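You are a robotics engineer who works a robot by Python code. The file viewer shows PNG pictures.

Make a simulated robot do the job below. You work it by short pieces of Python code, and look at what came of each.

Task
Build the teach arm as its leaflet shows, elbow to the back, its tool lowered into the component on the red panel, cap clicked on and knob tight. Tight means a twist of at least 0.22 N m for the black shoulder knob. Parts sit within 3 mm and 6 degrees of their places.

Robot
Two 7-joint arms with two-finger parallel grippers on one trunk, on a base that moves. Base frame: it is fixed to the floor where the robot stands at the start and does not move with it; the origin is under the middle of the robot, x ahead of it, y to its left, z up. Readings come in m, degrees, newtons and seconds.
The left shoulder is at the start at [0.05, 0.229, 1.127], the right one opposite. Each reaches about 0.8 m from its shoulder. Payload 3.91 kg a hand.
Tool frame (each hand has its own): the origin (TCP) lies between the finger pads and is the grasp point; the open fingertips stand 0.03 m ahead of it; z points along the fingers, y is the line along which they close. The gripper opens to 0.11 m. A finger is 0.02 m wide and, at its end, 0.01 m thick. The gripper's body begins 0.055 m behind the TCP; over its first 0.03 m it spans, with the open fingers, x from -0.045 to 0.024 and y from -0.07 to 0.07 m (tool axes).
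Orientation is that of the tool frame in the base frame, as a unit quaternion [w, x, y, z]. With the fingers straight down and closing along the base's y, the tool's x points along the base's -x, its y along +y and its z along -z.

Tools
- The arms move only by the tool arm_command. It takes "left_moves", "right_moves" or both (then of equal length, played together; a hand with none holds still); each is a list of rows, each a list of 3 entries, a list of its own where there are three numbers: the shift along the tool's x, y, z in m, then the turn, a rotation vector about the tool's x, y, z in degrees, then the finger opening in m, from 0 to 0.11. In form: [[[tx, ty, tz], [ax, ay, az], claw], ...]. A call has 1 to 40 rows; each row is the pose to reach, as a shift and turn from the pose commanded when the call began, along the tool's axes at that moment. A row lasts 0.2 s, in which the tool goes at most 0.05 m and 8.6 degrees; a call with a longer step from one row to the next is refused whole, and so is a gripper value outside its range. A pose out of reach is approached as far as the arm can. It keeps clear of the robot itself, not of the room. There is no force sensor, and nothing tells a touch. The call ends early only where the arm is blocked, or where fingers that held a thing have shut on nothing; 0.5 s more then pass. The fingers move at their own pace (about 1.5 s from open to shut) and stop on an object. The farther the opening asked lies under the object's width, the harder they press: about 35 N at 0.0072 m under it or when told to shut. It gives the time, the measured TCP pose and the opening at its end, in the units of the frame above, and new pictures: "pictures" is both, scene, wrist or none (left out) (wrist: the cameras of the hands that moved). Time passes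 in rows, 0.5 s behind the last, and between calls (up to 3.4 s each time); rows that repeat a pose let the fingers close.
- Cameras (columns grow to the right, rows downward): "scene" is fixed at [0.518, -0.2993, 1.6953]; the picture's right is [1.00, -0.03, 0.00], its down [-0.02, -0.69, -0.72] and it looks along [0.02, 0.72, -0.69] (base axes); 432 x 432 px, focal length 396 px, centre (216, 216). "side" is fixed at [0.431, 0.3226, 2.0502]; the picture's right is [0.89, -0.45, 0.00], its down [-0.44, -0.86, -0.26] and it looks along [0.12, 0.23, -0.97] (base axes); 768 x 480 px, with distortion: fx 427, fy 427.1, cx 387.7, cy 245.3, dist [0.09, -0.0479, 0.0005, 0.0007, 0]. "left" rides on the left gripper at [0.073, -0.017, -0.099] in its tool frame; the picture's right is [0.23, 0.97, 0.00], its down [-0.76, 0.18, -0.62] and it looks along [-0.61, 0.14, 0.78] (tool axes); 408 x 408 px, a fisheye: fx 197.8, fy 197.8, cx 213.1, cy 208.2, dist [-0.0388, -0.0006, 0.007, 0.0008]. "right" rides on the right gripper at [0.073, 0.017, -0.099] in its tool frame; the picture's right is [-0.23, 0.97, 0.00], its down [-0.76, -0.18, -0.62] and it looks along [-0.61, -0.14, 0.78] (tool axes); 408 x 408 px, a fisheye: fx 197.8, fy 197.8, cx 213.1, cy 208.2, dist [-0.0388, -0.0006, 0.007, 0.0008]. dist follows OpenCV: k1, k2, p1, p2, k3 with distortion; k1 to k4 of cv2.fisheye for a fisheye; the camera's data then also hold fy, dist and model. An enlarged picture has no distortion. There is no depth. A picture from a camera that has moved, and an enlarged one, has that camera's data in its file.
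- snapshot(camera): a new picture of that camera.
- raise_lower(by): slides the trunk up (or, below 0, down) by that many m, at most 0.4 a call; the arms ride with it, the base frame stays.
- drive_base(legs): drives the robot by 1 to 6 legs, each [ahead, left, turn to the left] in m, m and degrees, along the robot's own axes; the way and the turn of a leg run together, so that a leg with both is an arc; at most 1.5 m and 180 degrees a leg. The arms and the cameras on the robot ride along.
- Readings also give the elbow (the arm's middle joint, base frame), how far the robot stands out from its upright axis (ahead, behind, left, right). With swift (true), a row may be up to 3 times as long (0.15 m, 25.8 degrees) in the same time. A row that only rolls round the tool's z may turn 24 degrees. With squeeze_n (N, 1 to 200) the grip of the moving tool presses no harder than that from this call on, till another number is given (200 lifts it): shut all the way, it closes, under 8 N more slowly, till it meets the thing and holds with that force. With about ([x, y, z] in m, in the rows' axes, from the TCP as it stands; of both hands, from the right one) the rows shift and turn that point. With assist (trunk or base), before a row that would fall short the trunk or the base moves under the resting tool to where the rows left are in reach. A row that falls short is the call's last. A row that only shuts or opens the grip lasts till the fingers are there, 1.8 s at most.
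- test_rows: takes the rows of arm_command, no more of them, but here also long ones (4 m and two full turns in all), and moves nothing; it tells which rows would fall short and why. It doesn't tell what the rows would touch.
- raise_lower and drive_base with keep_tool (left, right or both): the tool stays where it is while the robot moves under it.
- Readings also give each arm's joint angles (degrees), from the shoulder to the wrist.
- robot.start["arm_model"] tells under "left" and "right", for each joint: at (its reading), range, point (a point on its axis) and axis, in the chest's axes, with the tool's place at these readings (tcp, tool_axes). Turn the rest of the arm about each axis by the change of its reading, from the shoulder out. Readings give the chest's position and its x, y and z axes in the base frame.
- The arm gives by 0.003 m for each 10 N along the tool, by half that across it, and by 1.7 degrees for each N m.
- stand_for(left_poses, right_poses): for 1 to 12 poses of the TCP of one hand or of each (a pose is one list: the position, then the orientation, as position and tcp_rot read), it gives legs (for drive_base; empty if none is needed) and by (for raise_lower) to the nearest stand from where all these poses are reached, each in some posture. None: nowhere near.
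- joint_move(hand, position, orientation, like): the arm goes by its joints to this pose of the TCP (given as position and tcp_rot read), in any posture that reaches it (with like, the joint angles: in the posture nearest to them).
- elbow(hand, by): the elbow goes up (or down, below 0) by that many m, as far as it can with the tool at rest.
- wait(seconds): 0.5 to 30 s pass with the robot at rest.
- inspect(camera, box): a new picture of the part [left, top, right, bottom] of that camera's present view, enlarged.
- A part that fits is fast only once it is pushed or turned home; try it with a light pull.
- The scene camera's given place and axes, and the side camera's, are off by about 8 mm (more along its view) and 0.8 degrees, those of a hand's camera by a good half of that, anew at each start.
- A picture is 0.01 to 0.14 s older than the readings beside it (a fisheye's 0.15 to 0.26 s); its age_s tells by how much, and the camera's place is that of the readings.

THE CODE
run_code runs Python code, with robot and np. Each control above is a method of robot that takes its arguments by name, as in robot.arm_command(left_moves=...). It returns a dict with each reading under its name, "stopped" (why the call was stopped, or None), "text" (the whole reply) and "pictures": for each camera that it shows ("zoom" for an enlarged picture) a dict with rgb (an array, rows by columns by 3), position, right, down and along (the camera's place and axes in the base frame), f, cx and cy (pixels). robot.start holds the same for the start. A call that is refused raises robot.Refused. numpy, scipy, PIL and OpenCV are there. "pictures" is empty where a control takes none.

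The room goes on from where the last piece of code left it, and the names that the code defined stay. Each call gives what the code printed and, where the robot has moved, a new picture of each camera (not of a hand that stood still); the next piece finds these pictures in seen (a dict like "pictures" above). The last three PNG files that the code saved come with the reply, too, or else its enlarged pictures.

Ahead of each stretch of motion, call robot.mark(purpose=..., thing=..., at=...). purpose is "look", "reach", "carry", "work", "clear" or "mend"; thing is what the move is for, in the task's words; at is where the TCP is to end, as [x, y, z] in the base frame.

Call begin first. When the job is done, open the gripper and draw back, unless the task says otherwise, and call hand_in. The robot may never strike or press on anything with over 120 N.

Request:
begin()

```text
The code runs in /workdir/runs/start0.
clock: 0.0
left_position: [0.3794, 0.4197, 1.2621]
left_tcp_rot: [0.001, 0.0, 1.0, 0.0]
left_gripper_width: 0.1101
left_joint angles: [-9.5, 132.6, 28.6, 77.6, 130.3, -110.0, 9.7]
left_elbow: [0.1029, 0.4483, 1.3372]
right_position: [0.2887, 0.0062, 1.1759]
right_tcp_rot: [0.0, 0.001, 1.0, 0.0]
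right_gripper_width: 0.1101
right_joint angles: [107.7, 8.5, -60.7, 103.0, -63.2, 115.2, -74.8]
right_elbow: [0.3416, -0.258, 1.2297]
trunk travel left (down, up): [-0.347, 0.156]
robot x, y, heading: [0.001, 0.0012, 0.2]
stands out: [0.424, 0.295, 0.521, 0.319]
chest position: [0.0011, 0.0008, 1.1258]
chest axes: [[1.0, 0.0, 0.0], [0.0, 1.0, 0.0], [0.0, 0.0, 1.0]]
at 0 s; pictures: scene, right, left, side
```

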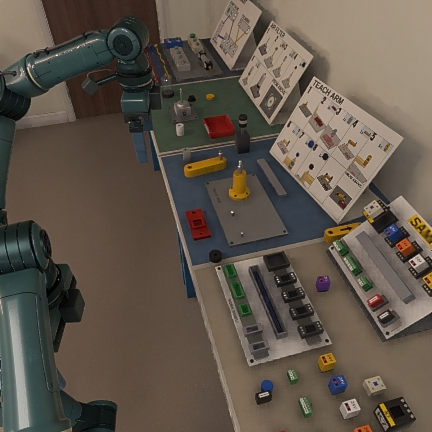

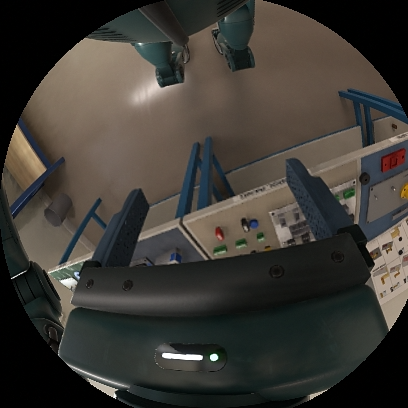

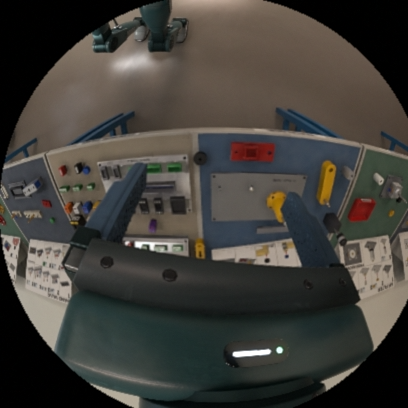

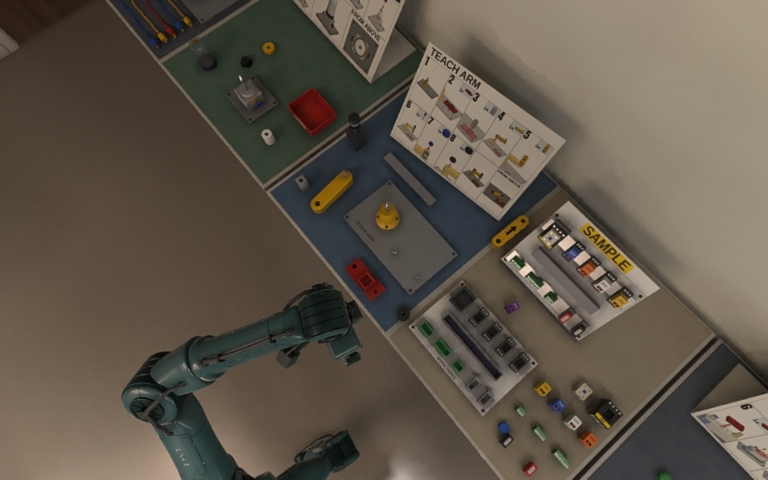

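```python
from PIL import Image
import cv2
def sv(p,name):
    Image.fromarray(np.asarray(p['rgb']).astype(np.uint8)).save(name)
r=robot.inspect(camera='side',box=[385,35,575,225]); z=r['pictures']['zoom']; print({k:(v if k!='rgb' else v.shape) for k,v in z.items()}); sv(z,'a.png')
r=robot.inspect(camera='scene',box=[262,72,412,222]); z=r['pictures']['zoom']; print({k:(v if k!='rgb' else v.shape) for k,v in z.items()}); sv(z,'b.png')
print(r['text'])
print(robot.start.keys())
print(robot.start['arm_model'])
```

```text
{'position': array([0.431 , 0.3226, 2.0502]), 'right': array([ 0.8923, -0.4515,  0.    ]), 'down': array([-0.4361, -0.8617, -0.2596]), 'along': array([ 0.1172,  0.2316, -0.9657]), 'f': 1098.6, 'cx': 150.3, 'cy': 531.4, 'age_s': 0.024, 'rgb': (480, 768, 3)}
{'position': array([ 0.518 , -0.2993,  1.6953]), 'right': array([ 0.9997, -0.0257,  0.    ]), 'down': array([-0.0178, -0.6916, -0.7221]), 'along': array([ 0.0186,  0.7218, -0.6918]), 'f': 1139.5, 'cx': -132.5, 'cy': 414.7, 'age_s': 0.023, 'rgb': (432, 432, 3)}
2.88 times; it has an f, cx and cy of its own
dict_keys(['stopped', 'text', 'clock', 'left_position', 'left_tcp_rot', 'left_gripper_width', 'left_joint angles', 'left_elbow', 'right_position', 'right_tcp_rot', 'right_gripper_width', 'right_joint angles', 'right_elbow', 'trunk travel left (down, up)', 'robot x, y, heading', 'stands out', 'chest position', 'chest axes', 'pictures', 'arm_model'])
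{'left': {'at': [-9.48, 132.56, 28.65, 77.64, 130.32, -109.99, 9.75], 'range': [[-66.0, 170.0], [-23.0, 147.0], [-147.0, 147.0], [2.0, 144.0], [-164.0, 164.0], [-115.0, 115.0], [-172.0, 172.0]], 'point': [[0.05, 0.1646, 0.0], [0.05, 0.229, 0.0], [0.0604, 0.2975, 0.062], [0.103, 0.4509, 0.2109], [0.1901, 0.4514, 0.2559], [0.3791, 0.4189, 0.3256], [0.3791, 0.4189, 0.2706]], 'axis': [[0.0, -1.0, 0.0], [0.9863, 0.0, -0.1647], [-0.1114, -0.7366, -0.6671], [0.3665, 0.5935, -0.7165], [-0.9262, 0.1591, -0.3419], [-0.1693, -0.9856, 0.0], [0.0, 0.0, 1.0]], 'slides': [False, False, False, False, False, False, False], 'tcp': [0.3791, 0.4189, 0.1356], 'tool_axes': [[-1.0, 0.0, 0.0], [0.0, 1.0, 0.0], [0.0, 0.0, -1.0]]}, 'right': {'at': [107.74, 8.53, -60.65, 103.04, -63.23, 115.16, -74.75], 'range': [[-66.0, 170.0], [-23.0, 147.0], [-147.0, 147.0], [2.0, 144.0], [-164.0, 164.0], [-115.0, 115.0], [-172.0, 172.0]], 'point': [[0.05, -0.1646, 0.0], [0.05, -0.229, 0.0], [0.1376, -0.2428, 0.028], [0.3415, -0.2578, 0.1035], [0.3369, -0.1729, 0.1525], [0.2883, 0.0052, 0.2392], [0.2883, 0.0052, 0.1842]], 'axis': [[0.0, -1.0, 0.0], [0.3046, 0.0, -0.9525], [0.9419, -0.1484, 0.3013], [-0.3348, -0.4847, 0.8081], [-0.2379, 0.8733, 0.4252], [-0.9648, -0.2629, 0.0], [0.0, 0.0, -1.0]], 'slides': [False, False, False, False, False, False, False], 'tcp': [0.2883, 0.0052, 0.0492], 'tool_axes': [[-1.0, 0.0001, 0.0], [0.0001, 1.0, 0.0], [0.0, 0.0, -1.0]]}}
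at 0 s; pictures: a.png, b.png
```

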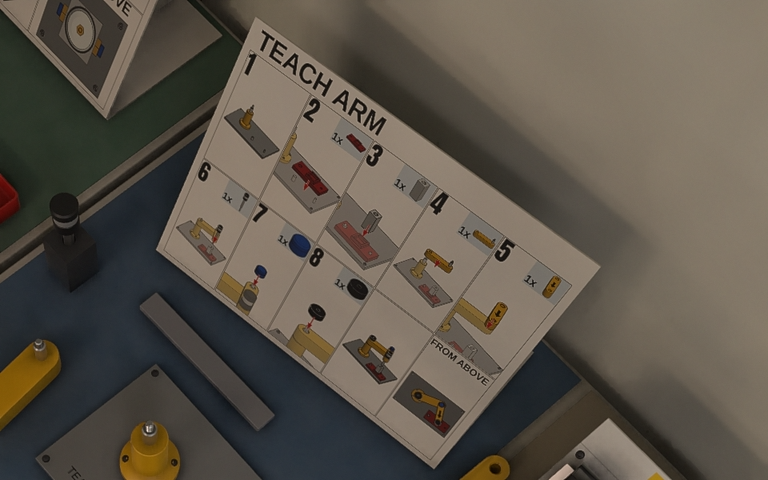

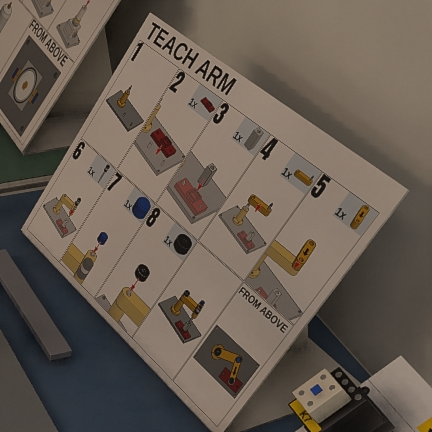

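```python
def zoom(cam,box):
    return robot.inspect(camera=cam,box=[float(b) for b in box])['pictures']['zoom']
def ray(p,u,v):
    if 'dist' in p and p.get('dist') is not None:
        K=np.array([[p['f'],0,p['cx']],[0,p.get('fy',p['f']),p['cy']],[0,0,1.]])
        pt=np.array([[[u,v]]],float)
        if 'fish' in str(p.get('model')):
            x,y=cv2.fisheye.undistortPoints(pt,K,np.array(p['dist'],float)).ravel()
        else:
            x,y=cv2.undistortPoints(pt,K,np.array(p['dist'],float)).ravel()
    else:
        x=(u-p['cx'])/p['f']; y=(v-p['cy'])/p['f']
    d=np.array(p['right'])*x+np.array(p['down'])*y+np.array(p['along'])
    return np.array(p['position'],float), d/np.linalg.norm(d)
def proj(p,P):
    P=np.atleast_2d(P)-np.array(p['position'])
    X=np.stack([P@p['right'],P@p['down'],P@p['along']],1)
    if 'dist' in p and p.get('dist') is not None:
        K=np.array([[p['f'],0,p['cx']],[0,p.get('fy',p['f']),p['cy']],[0,0,1.]])
        if 'fish' in str(p.get('model')):
            return cv2.fisheye.projectPoints(X.reshape(-1,1,3),np.zeros(3),np.zeros(3),K,np.array(p['dist'],float))[0].reshape(-1,2)
        return cv2.projectPoints(X.reshape(-1,1,3),np.zeros(3),np.zeros(3),K,np.array(p['dist'],float))[0].reshape(-1,2)
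    return np.stack([p['cx']+p['f']*X[:,0]/X[:,2],p['cy']+p['f']*X[:,1]/X[:,2]],1)
def tri(rays):
    A=np.zeros((3,3));b=np.zeros(3)
    for o,d in rays:
        M=np.eye(3)-np.outer(d,d);A+=M;b+=M@o
    P=np.linalg.solve(A,b)
    return P,[float(np.linalg.norm(np.cross(P-o,d))) for o,d in rays]
def onz(p,u,v,z):
    o,d=ray(p,u,v); return o+d*(z-o[2])/d[2]
np.set_printoptions(precision=4,suppress=True,linewidth=150)
za=zoom('side',[385,35,575,225]); zb=zoom('scene',[262,72,412,222])
ca=[(255,17),(600,266),(434,468),(157,249)]
cb=[(151,13),(409,190),(217,438),(21,229)]
C=[]
for a,b in zip(ca,cb):
    P,e=tri([ray(za,*a),ray(zb,*b)]);print(P,e);C.append(P)
# mosaic in side camera
H0=cv2.getPerspectiveTransform(np.float32(ca),np.float32([(0,0),(2000,0),(2000,1400),(0,1400)]))
def K(p): return np.array([[p['f'],0,p['cx']],[0,p['f'],p['cy']],[0,0,1.]])
out=np.zeros((1400,2000,3),np.uint8)
for y in (35,95,155):
  for x in (380,470):
    z=zoom('side',[x,y,x+112,y+70])
    H=H0@K(za)@np.linalg.inv(K(z))
    w=cv2.warpPerspective(z['rgb'],H,(2000,1400),flags=cv2.INTER_CUBIC)
    m=cv2.warpPerspective(np.ones(z['rgb'].shape[:2],np.uint8),H,(2000,1400),flags=cv2.INTER_NEAREST)
    m=cv2.erode(m,np.ones((9,9),np.uint8))>0
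    out[m]=w[m]
out=np.clip(out.astype(float)*1.6,0,255).astype(np.uint8)
Image.fromarray(out[:760,:]).save('a.png');Image.fromarray(out[740:,:]).save('b.png')
print({k:(v if k!='rgb' else v.shape) for k,v in robot.start['pictures']['left'].items()})
```

```text
[0.883  0.9808 1.1117] [0.00013494323049643314, 0.00013494323049698456]
[1.037  0.585  1.1207] [0.0007720871163531017, 0.0007720871163531096]
[0.9006 0.5291 0.8583] [0.0020608787431409216, 0.0020608787431409853]
[0.7463 0.9242 0.8496] [0.0017077292576417585, 0.0017077292576421457]
{'position': array([0.3068, 0.4028, 1.3614]), 'right': array([-0.2272,  0.9738,  0.0002]), 'down': array([0.7617, 0.1777, 0.6231]), 'along': array([ 0.6068,  0.1417, -0.7822]), 'f': 197.8, 'cx': 213.1, 'cy': 208.2, 'fy': 197.8, 'dist': array([-0.0388, -0.0006,  0.007 ,  0.0008]), 'model': 'fisheye', 'age_s': 0.255, 'rgb': (408, 408, 3)}
at 0 s; pictures: a.png, b.png
```

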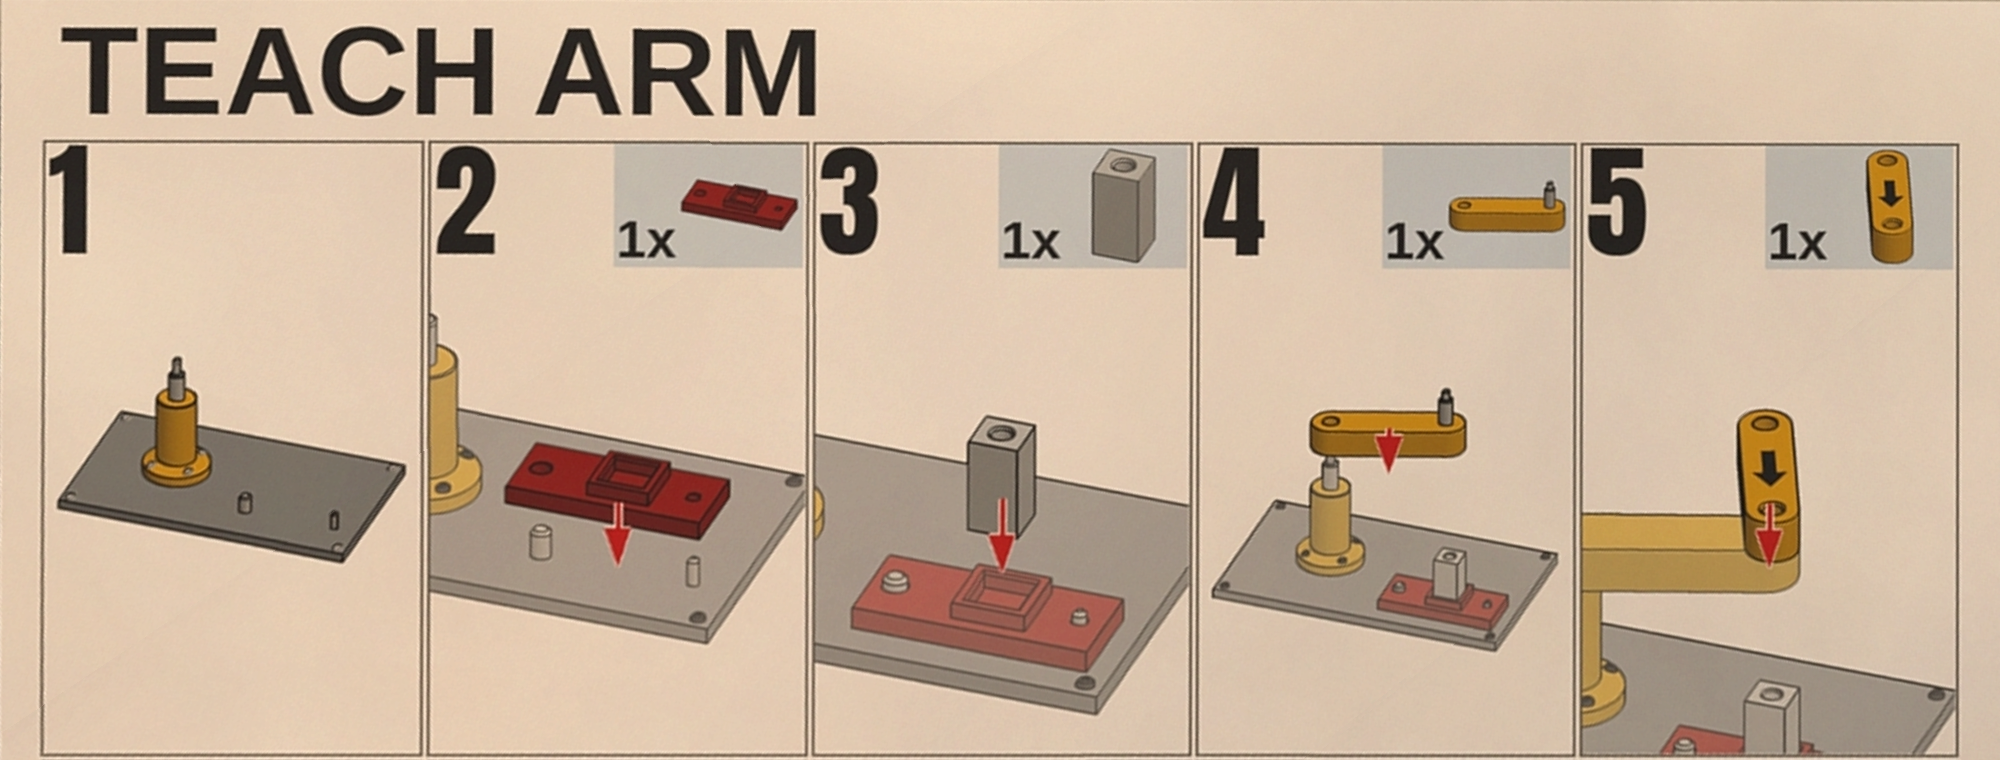

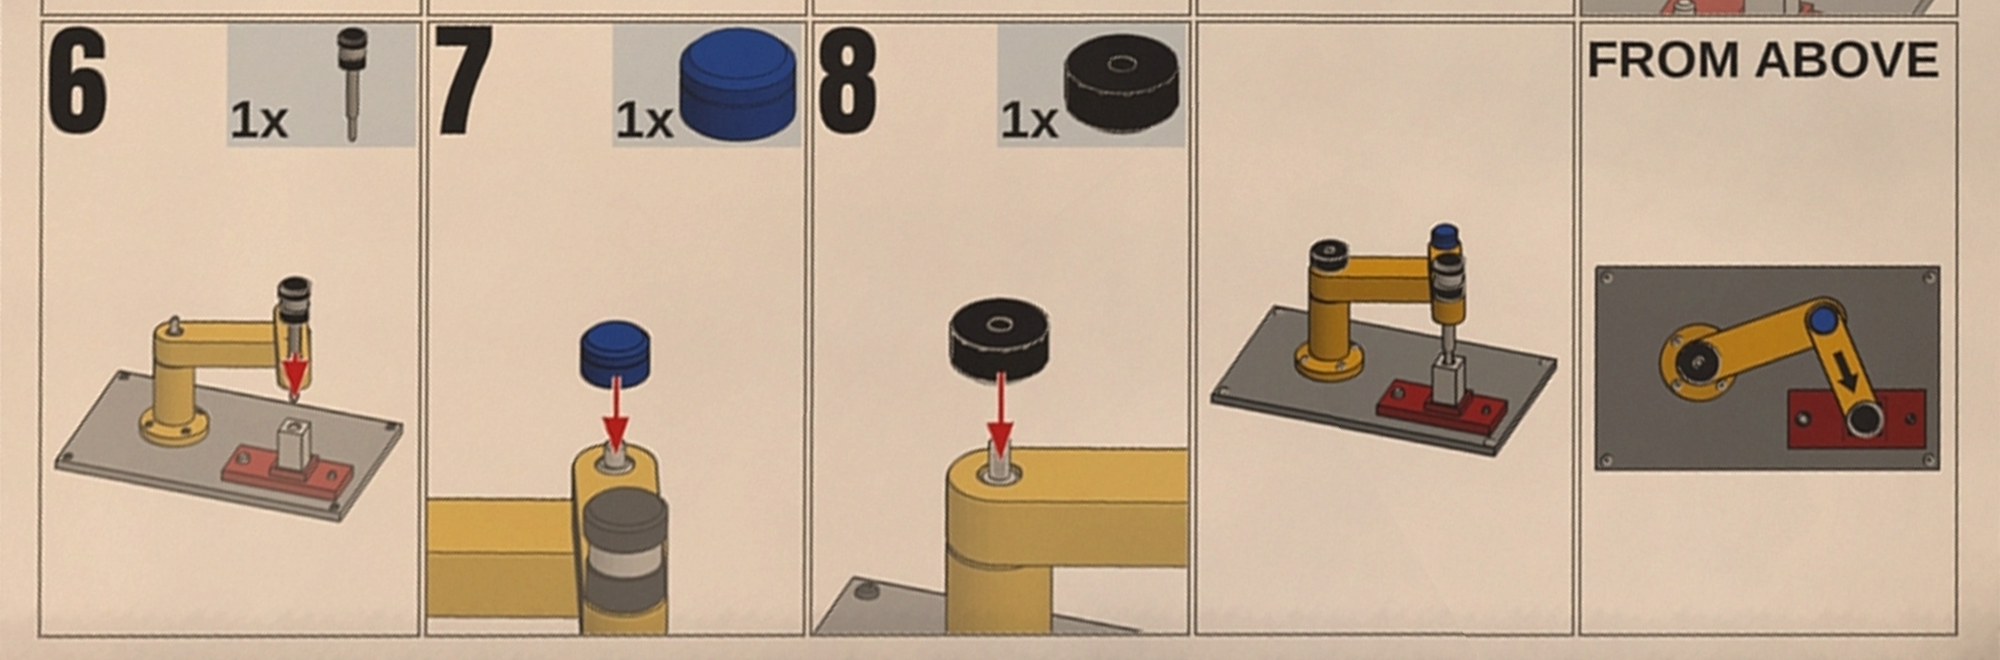

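```python
def bright(a,g=1.7): return np.clip(255*(np.asarray(a)/255.*g)**0.85,0,255).astype(np.uint8)
def svb(p,name,s=1,g=1.7):
    a=bright(p['rgb'],g)
    if s!=1: a=cv2.resize(a,None,fx=s,fy=s,interpolation=cv2.INTER_CUBIC)
    Image.fromarray(a).save(name)
z1=zoom('side',[265,100,545,340]); svb(z1,'a.png',2)
z2=zoom('scene',[160,105,330,275]); svb(z2,'b.png',2)
z3=zoom('side',[470,370,640,480]); svb(z3,'c.png',1)
```

```text
at 0 s; pictures: a.png, b.png, c.png
```

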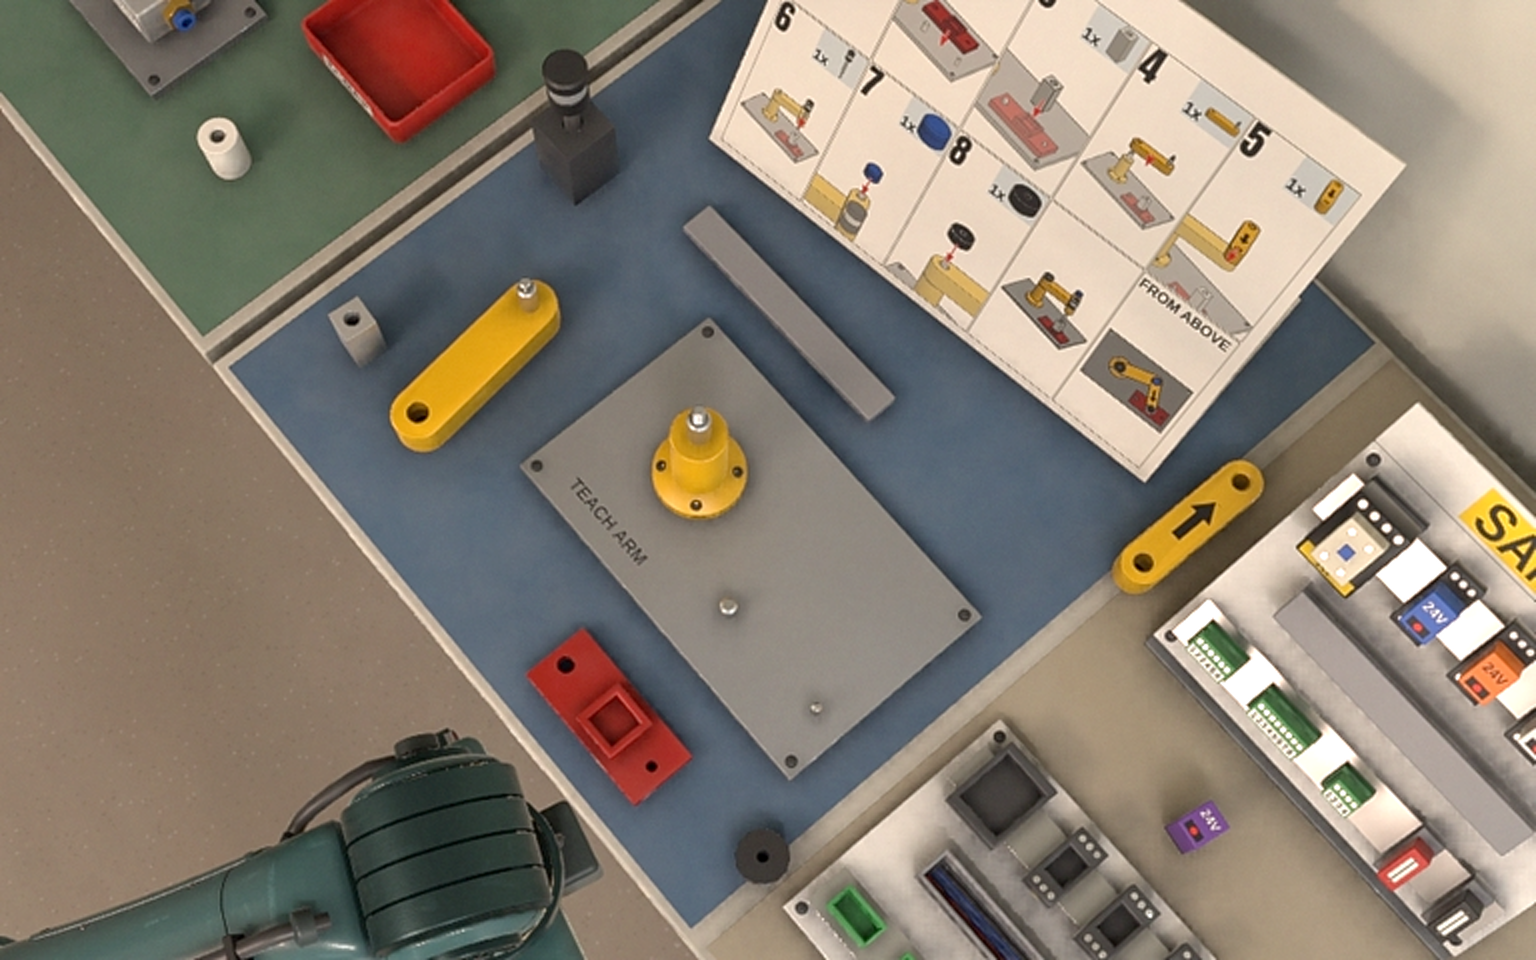

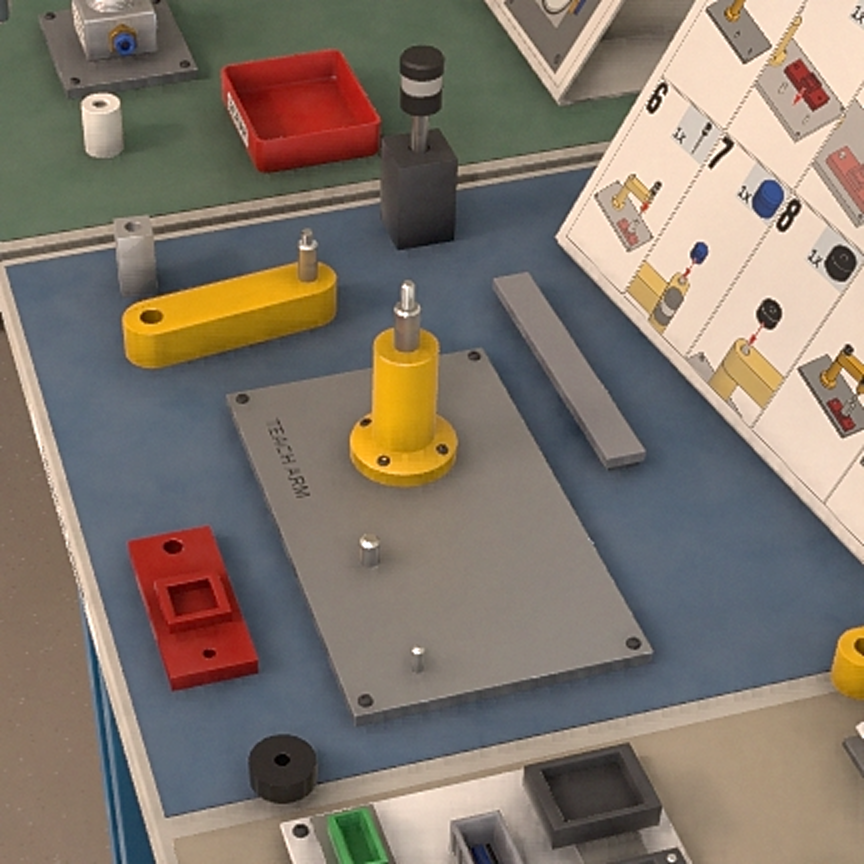

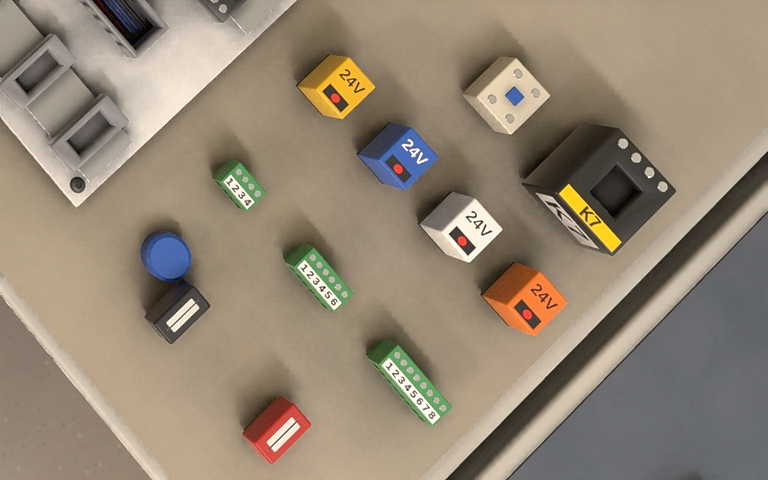

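```python
Z={}
def grid(a,step=50,s=1):
    a=a.copy();h,w=a.shape[:2]
    for x in range(0,w,step*s):
        cv2.line(a,(x,0),(x,8),(0,255,255),1);cv2.putText(a,str(x),(x+2,18),0,0.35,(0,255,255),1)
    for y in range(0,h,step*s):
        cv2.line(a,(0,y),(8,y),(0,255,255),1);cv2.putText(a,str(y),(10,y+4),0,0.35,(0,255,255),1)
    return a
def up(p,s):
    q=dict(p); q['rgb']=cv2.resize(p['rgb'],None,fx=s,fy=s,interpolation=cv2.INTER_CUBIC)
    q['f']=p['f']*s; q['cx']=(p['cx']+.5)*s-.5; q['cy']=(p['cy']+.5)*s-.5
    if 'fy' in p: q['fy']=p['fy']*s
    return q
def zz(key,cam,box,name=None,s=2,g=1.7):
    p=up(zoom(cam,box),s); p['cam']=cam; Z[key]=p
    if name: svb(p,name,1,g)
    return p
zz('s_plate','side',[335,175,465,300],'a.png')
zz('c_plate','scene',[195,152,295,252],'b.png')
zz('l_plate','left',[190,125,360,255],'c.png')
for k in Z: print(k,{kk:(v if kk!='rgb' else v.shape) for kk,v in Z[k].items()})
```

```text
s_plate {'position': array([0.431 , 0.3226, 2.0502]), 'right': array([ 0.8923, -0.4515,  0.    ]), 'down': array([-0.4361, -0.8617, -0.2596]), 'along': array([ 0.1172,  0.2316, -0.9657]), 'f': 3287.6, 'cx': 674.3, 'cy': 540.1, 'age_s': 0.024, 'rgb': (960, 1536, 3), 'cam': 'side'}
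c_plate {'position': array([ 0.518 , -0.2993,  1.6953]), 'right': array([ 0.9997, -0.0257,  0.    ]), 'down': array([-0.0178, -0.6916, -0.7221]), 'along': array([ 0.0186,  0.7218, -0.6918]), 'f': 3418.6, 'cx': 181.9, 'cy': 553.5, 'age_s': 0.023, 'rgb': (864, 864, 3), 'cam': 'scene'}
l_plate {'position': array([0.3068, 0.4028, 1.3614]), 'right': array([-0.2272,  0.9738,  0.0002]), 'down': array([0.7617, 0.1777, 0.6231]), 'along': array([ 0.6068,  0.1417, -0.7822]), 'f': 696.2, 'cx': 87.9, 'cy': 506.1, 'age_s': 0.255, 'rgb': (816, 816, 3), 'cam': 'left'}
at 0 s; pictures: a.png, b.png, c.png
```

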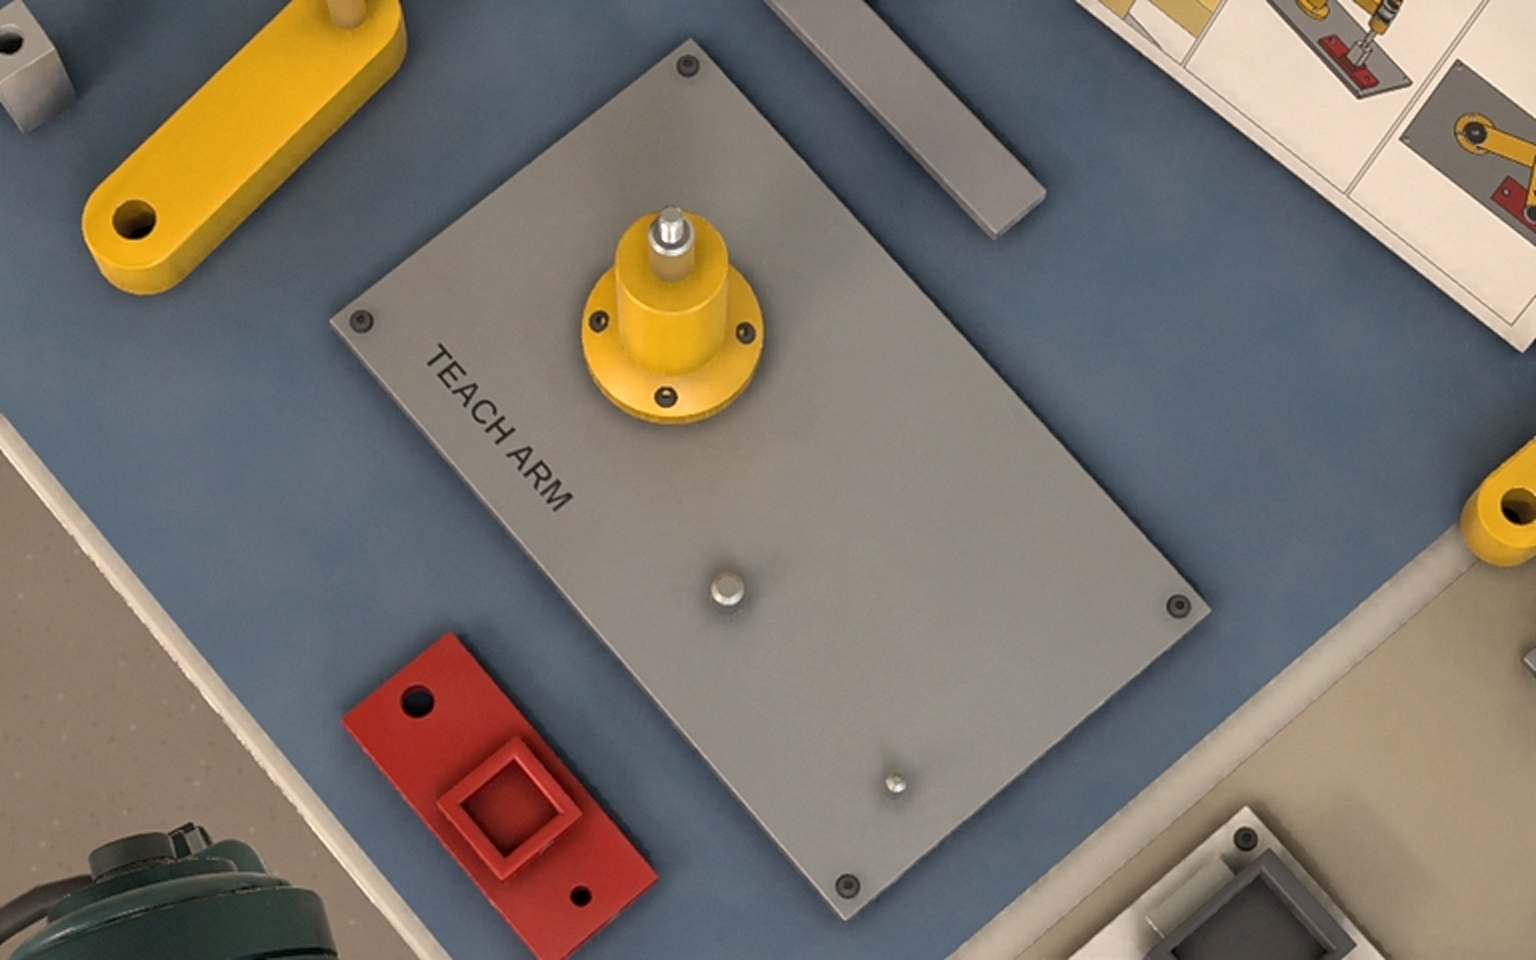

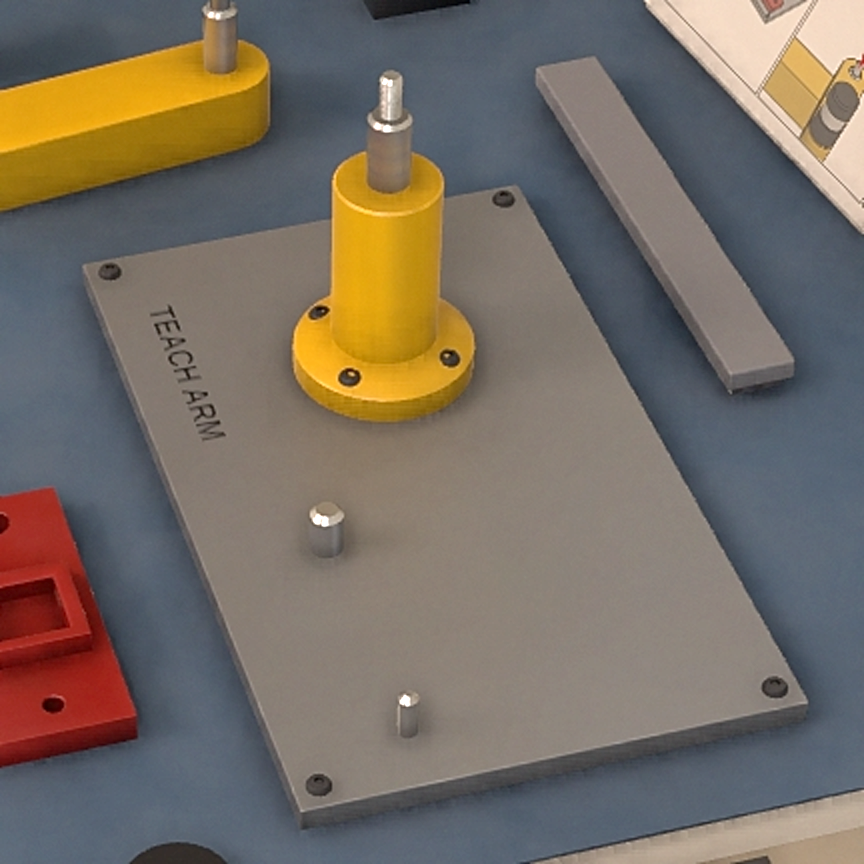

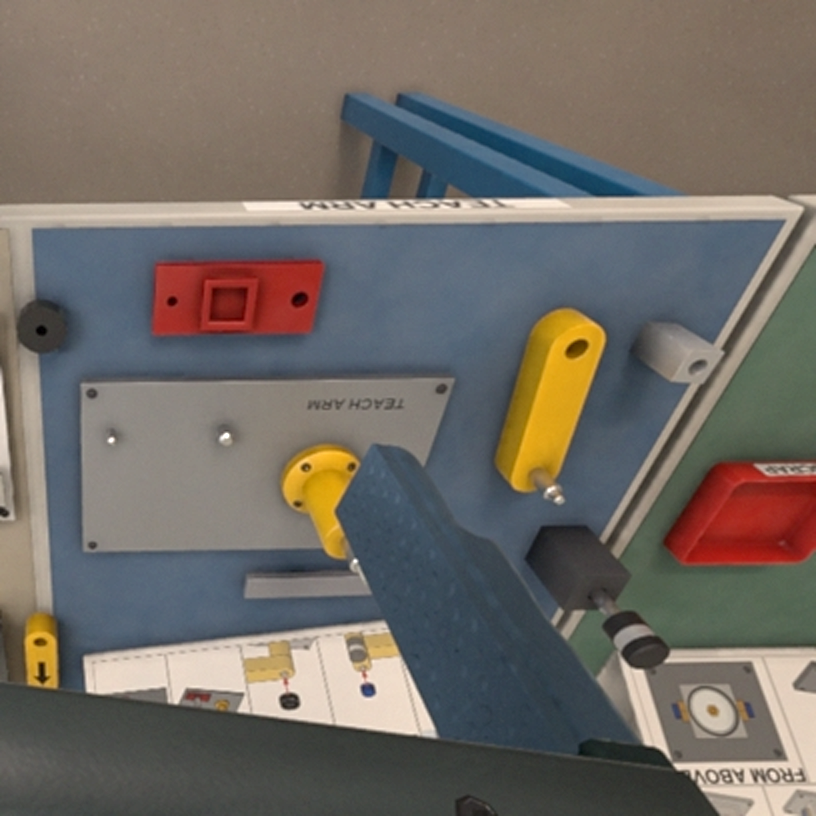

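```python
zz('s_left','side',[280,105,390,220],'a.png')
zz('c_left','scene',[175,108,255,188],'b.png')
zz('c_panel','scene',[172,198,244,270],'c.png')
```

```text
at 0 s; pictures: a.png, b.png, c.png
```

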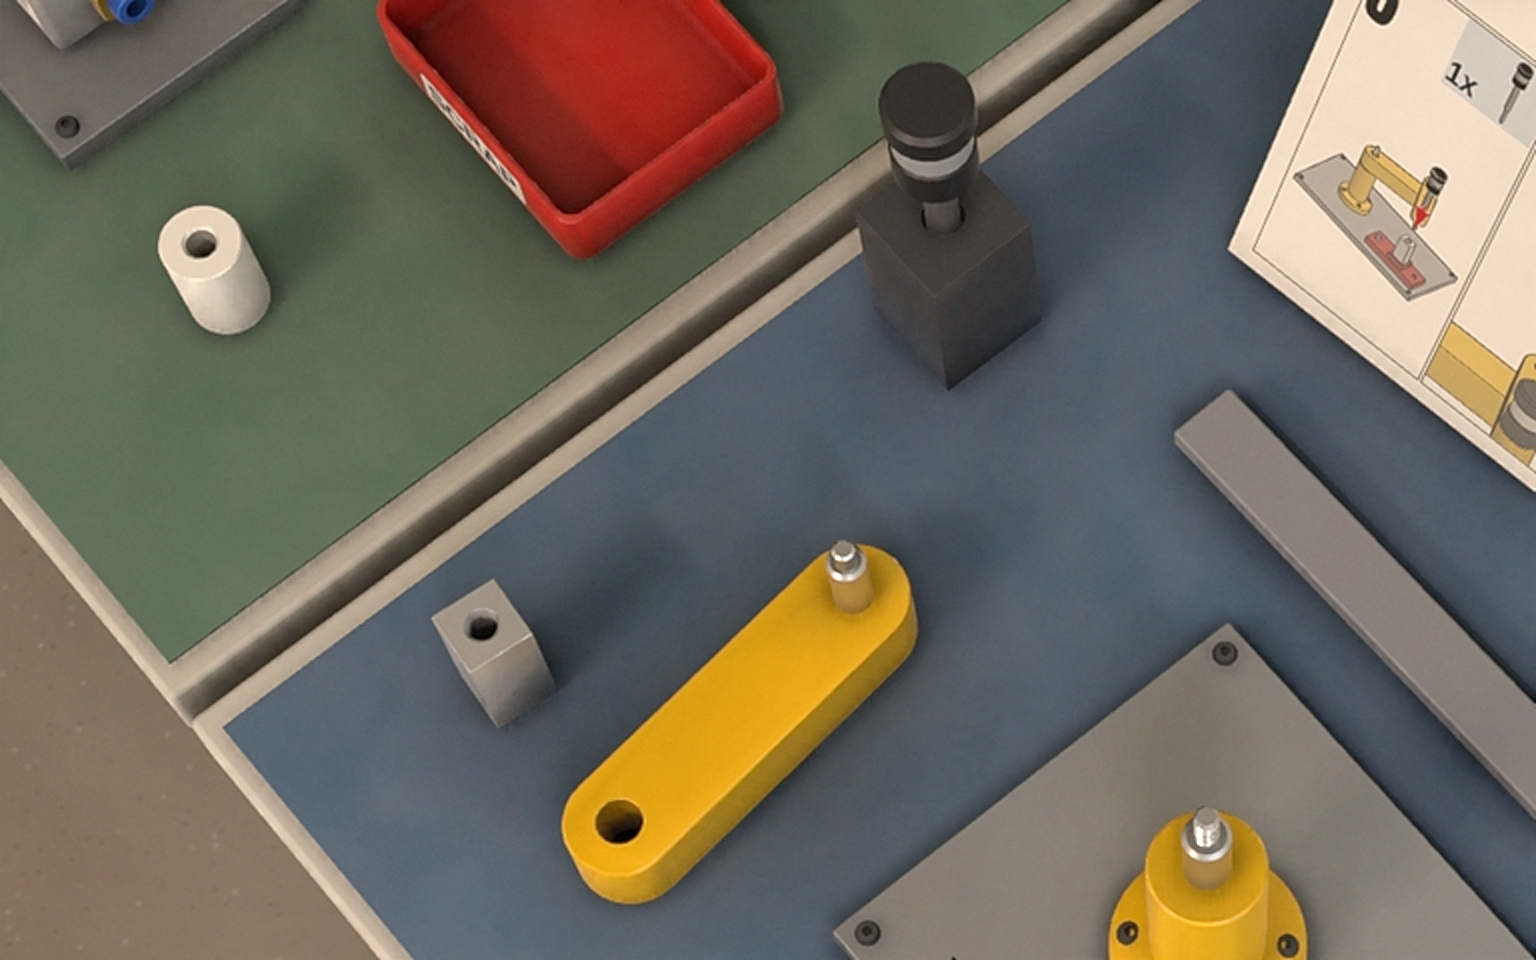

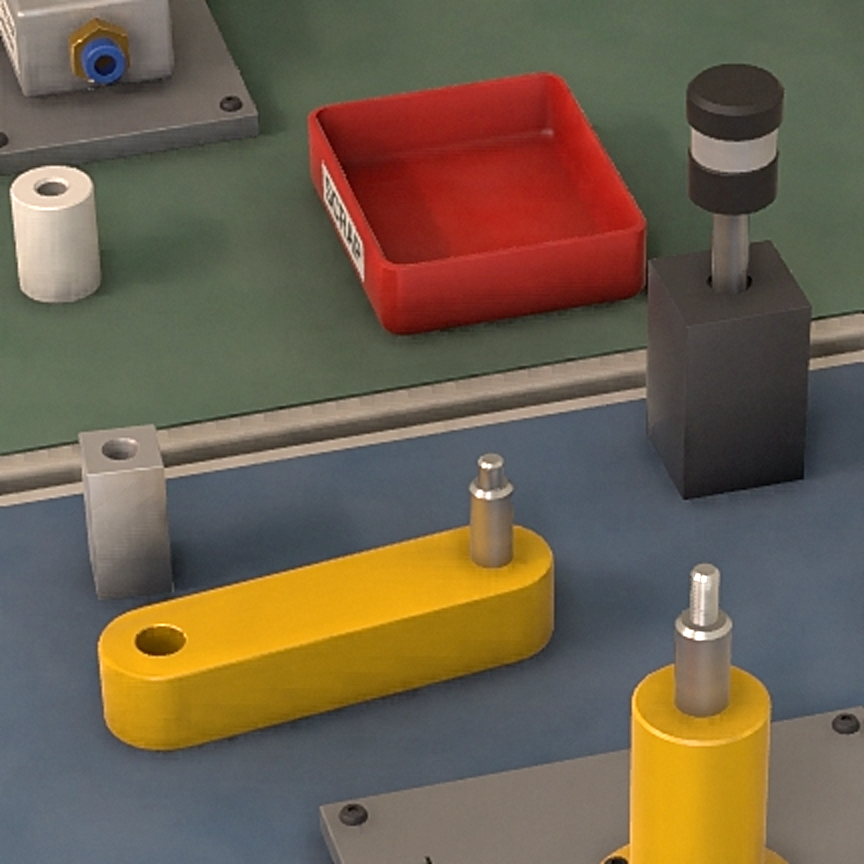

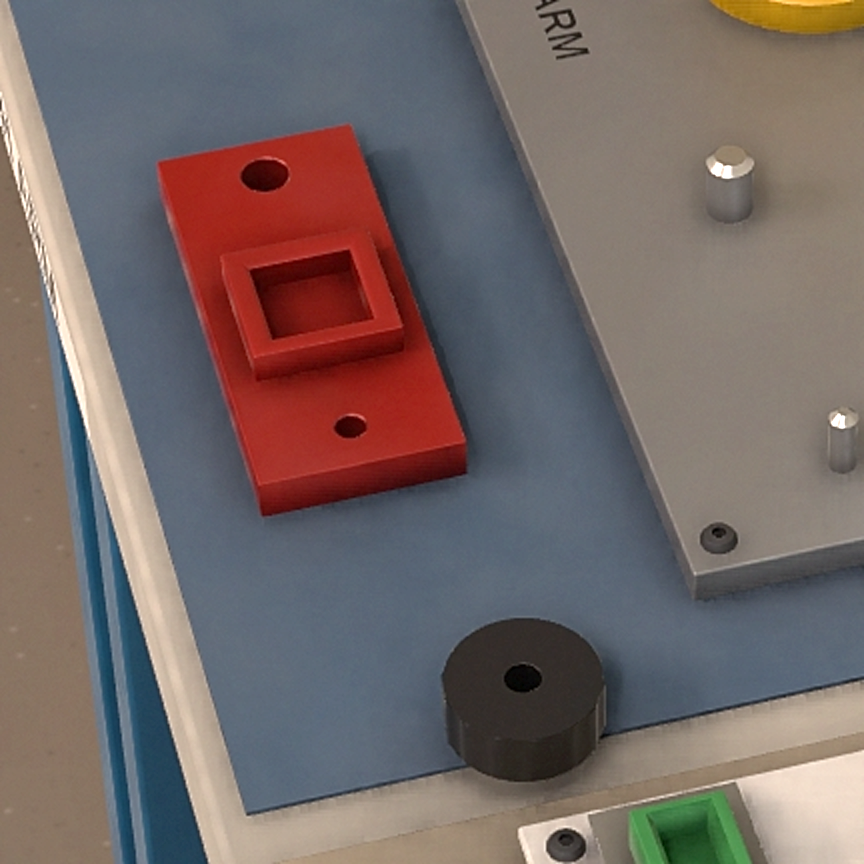

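```python
zz('s_panel','side',[322,248,450,328],'a.png')
zz('s_fore','side',[450,195,578,275],'b.png')
zz('c_fore','scene',[305,195,377,267],'c.png')
```

```text
at 0 s; pictures: a.png, b.png, c.png
```

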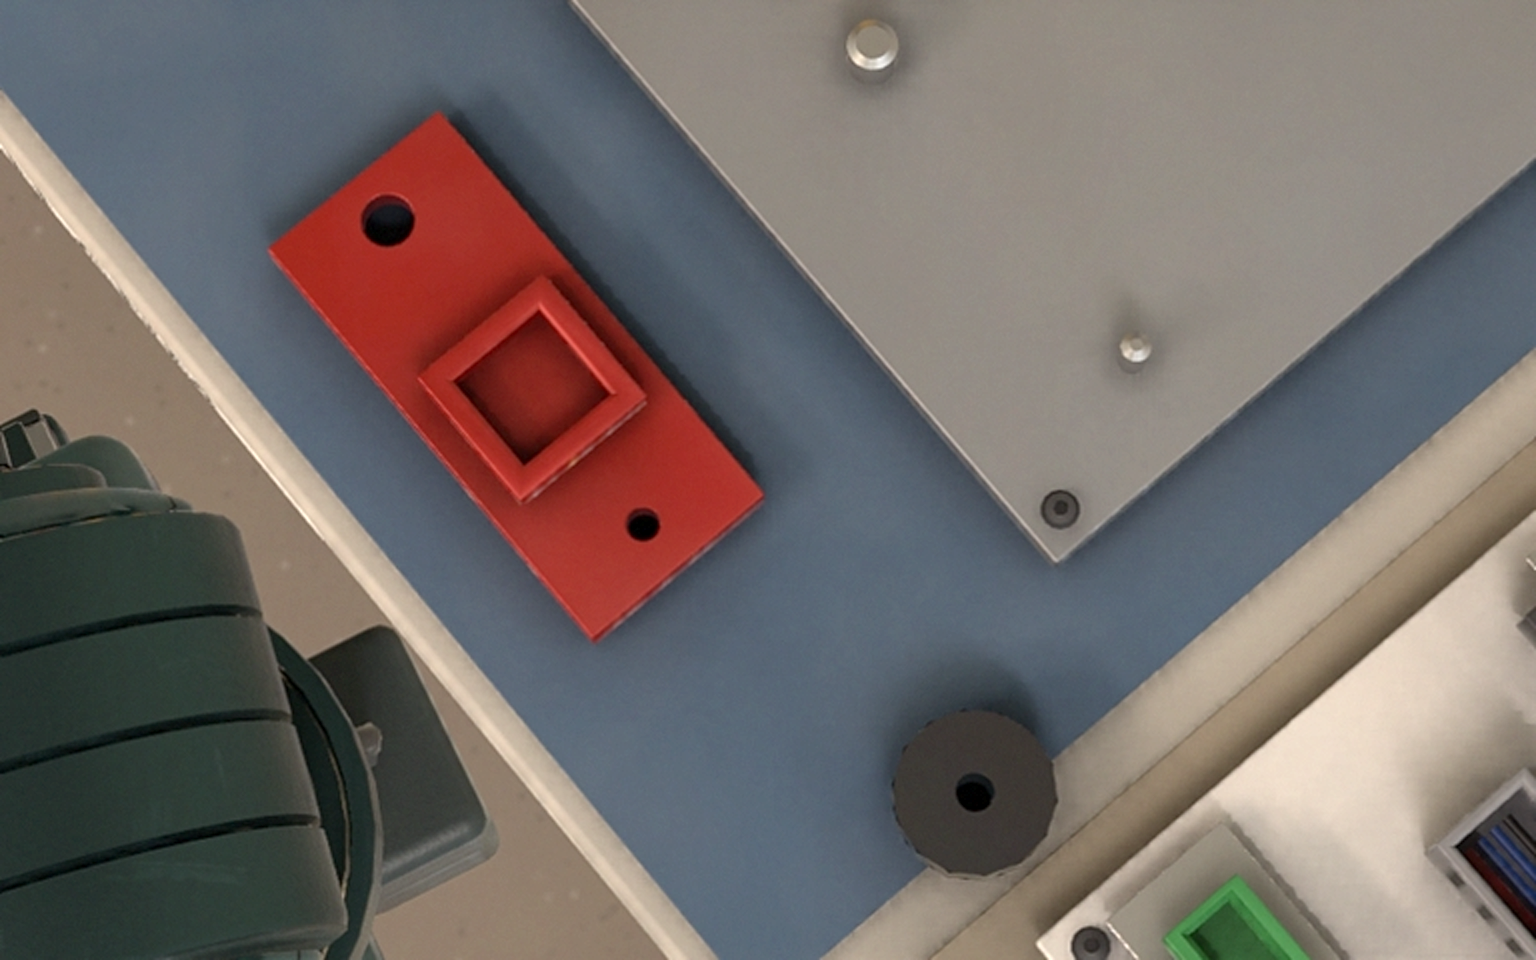

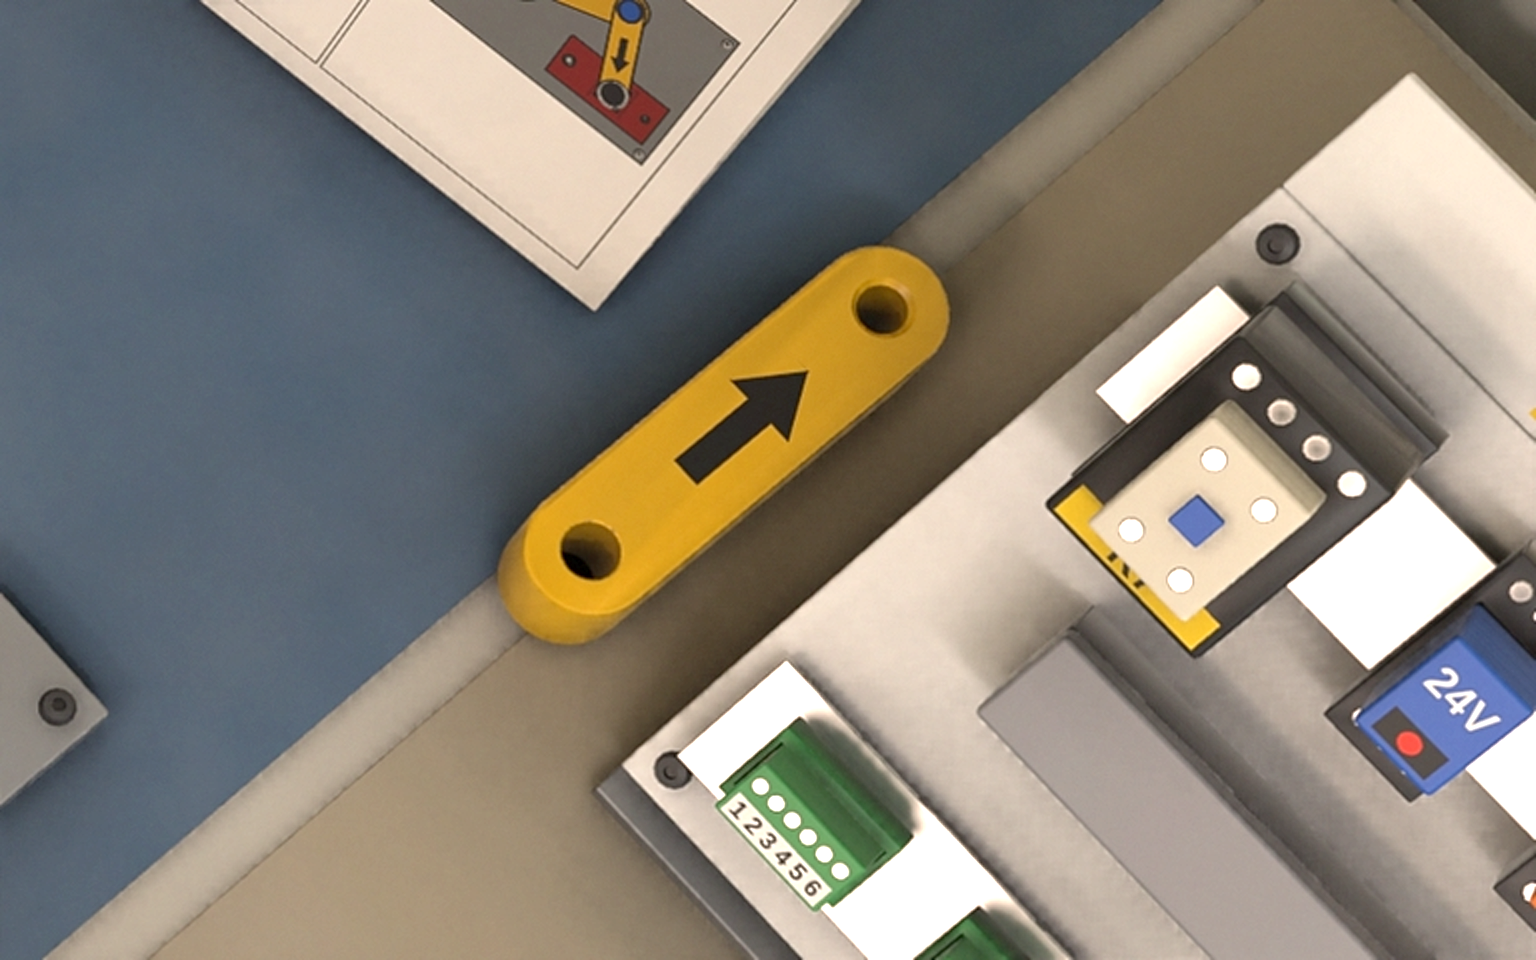

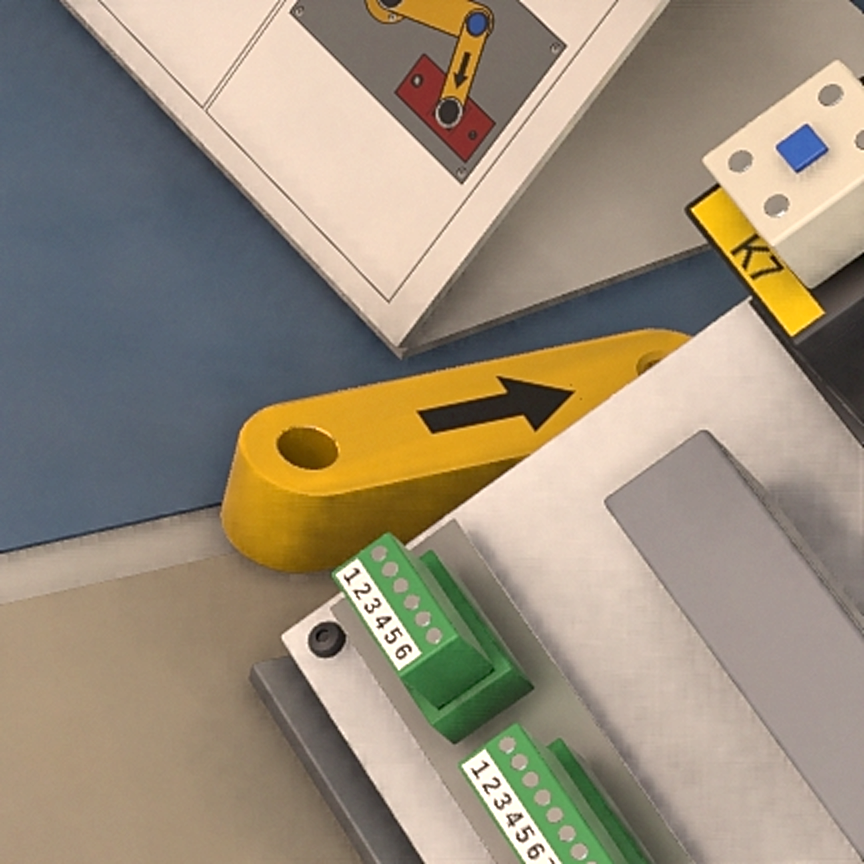

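```python
zz('s_cap','side',[445,385,573,465],'a.png')
zz('c_cap','scene',[232,345,304,417],'b.png')
zz('r_cap','right',[205,195,295,275],'c.png')
```

```text
at 0 s; pictures: a.png, b.png, c.png
```

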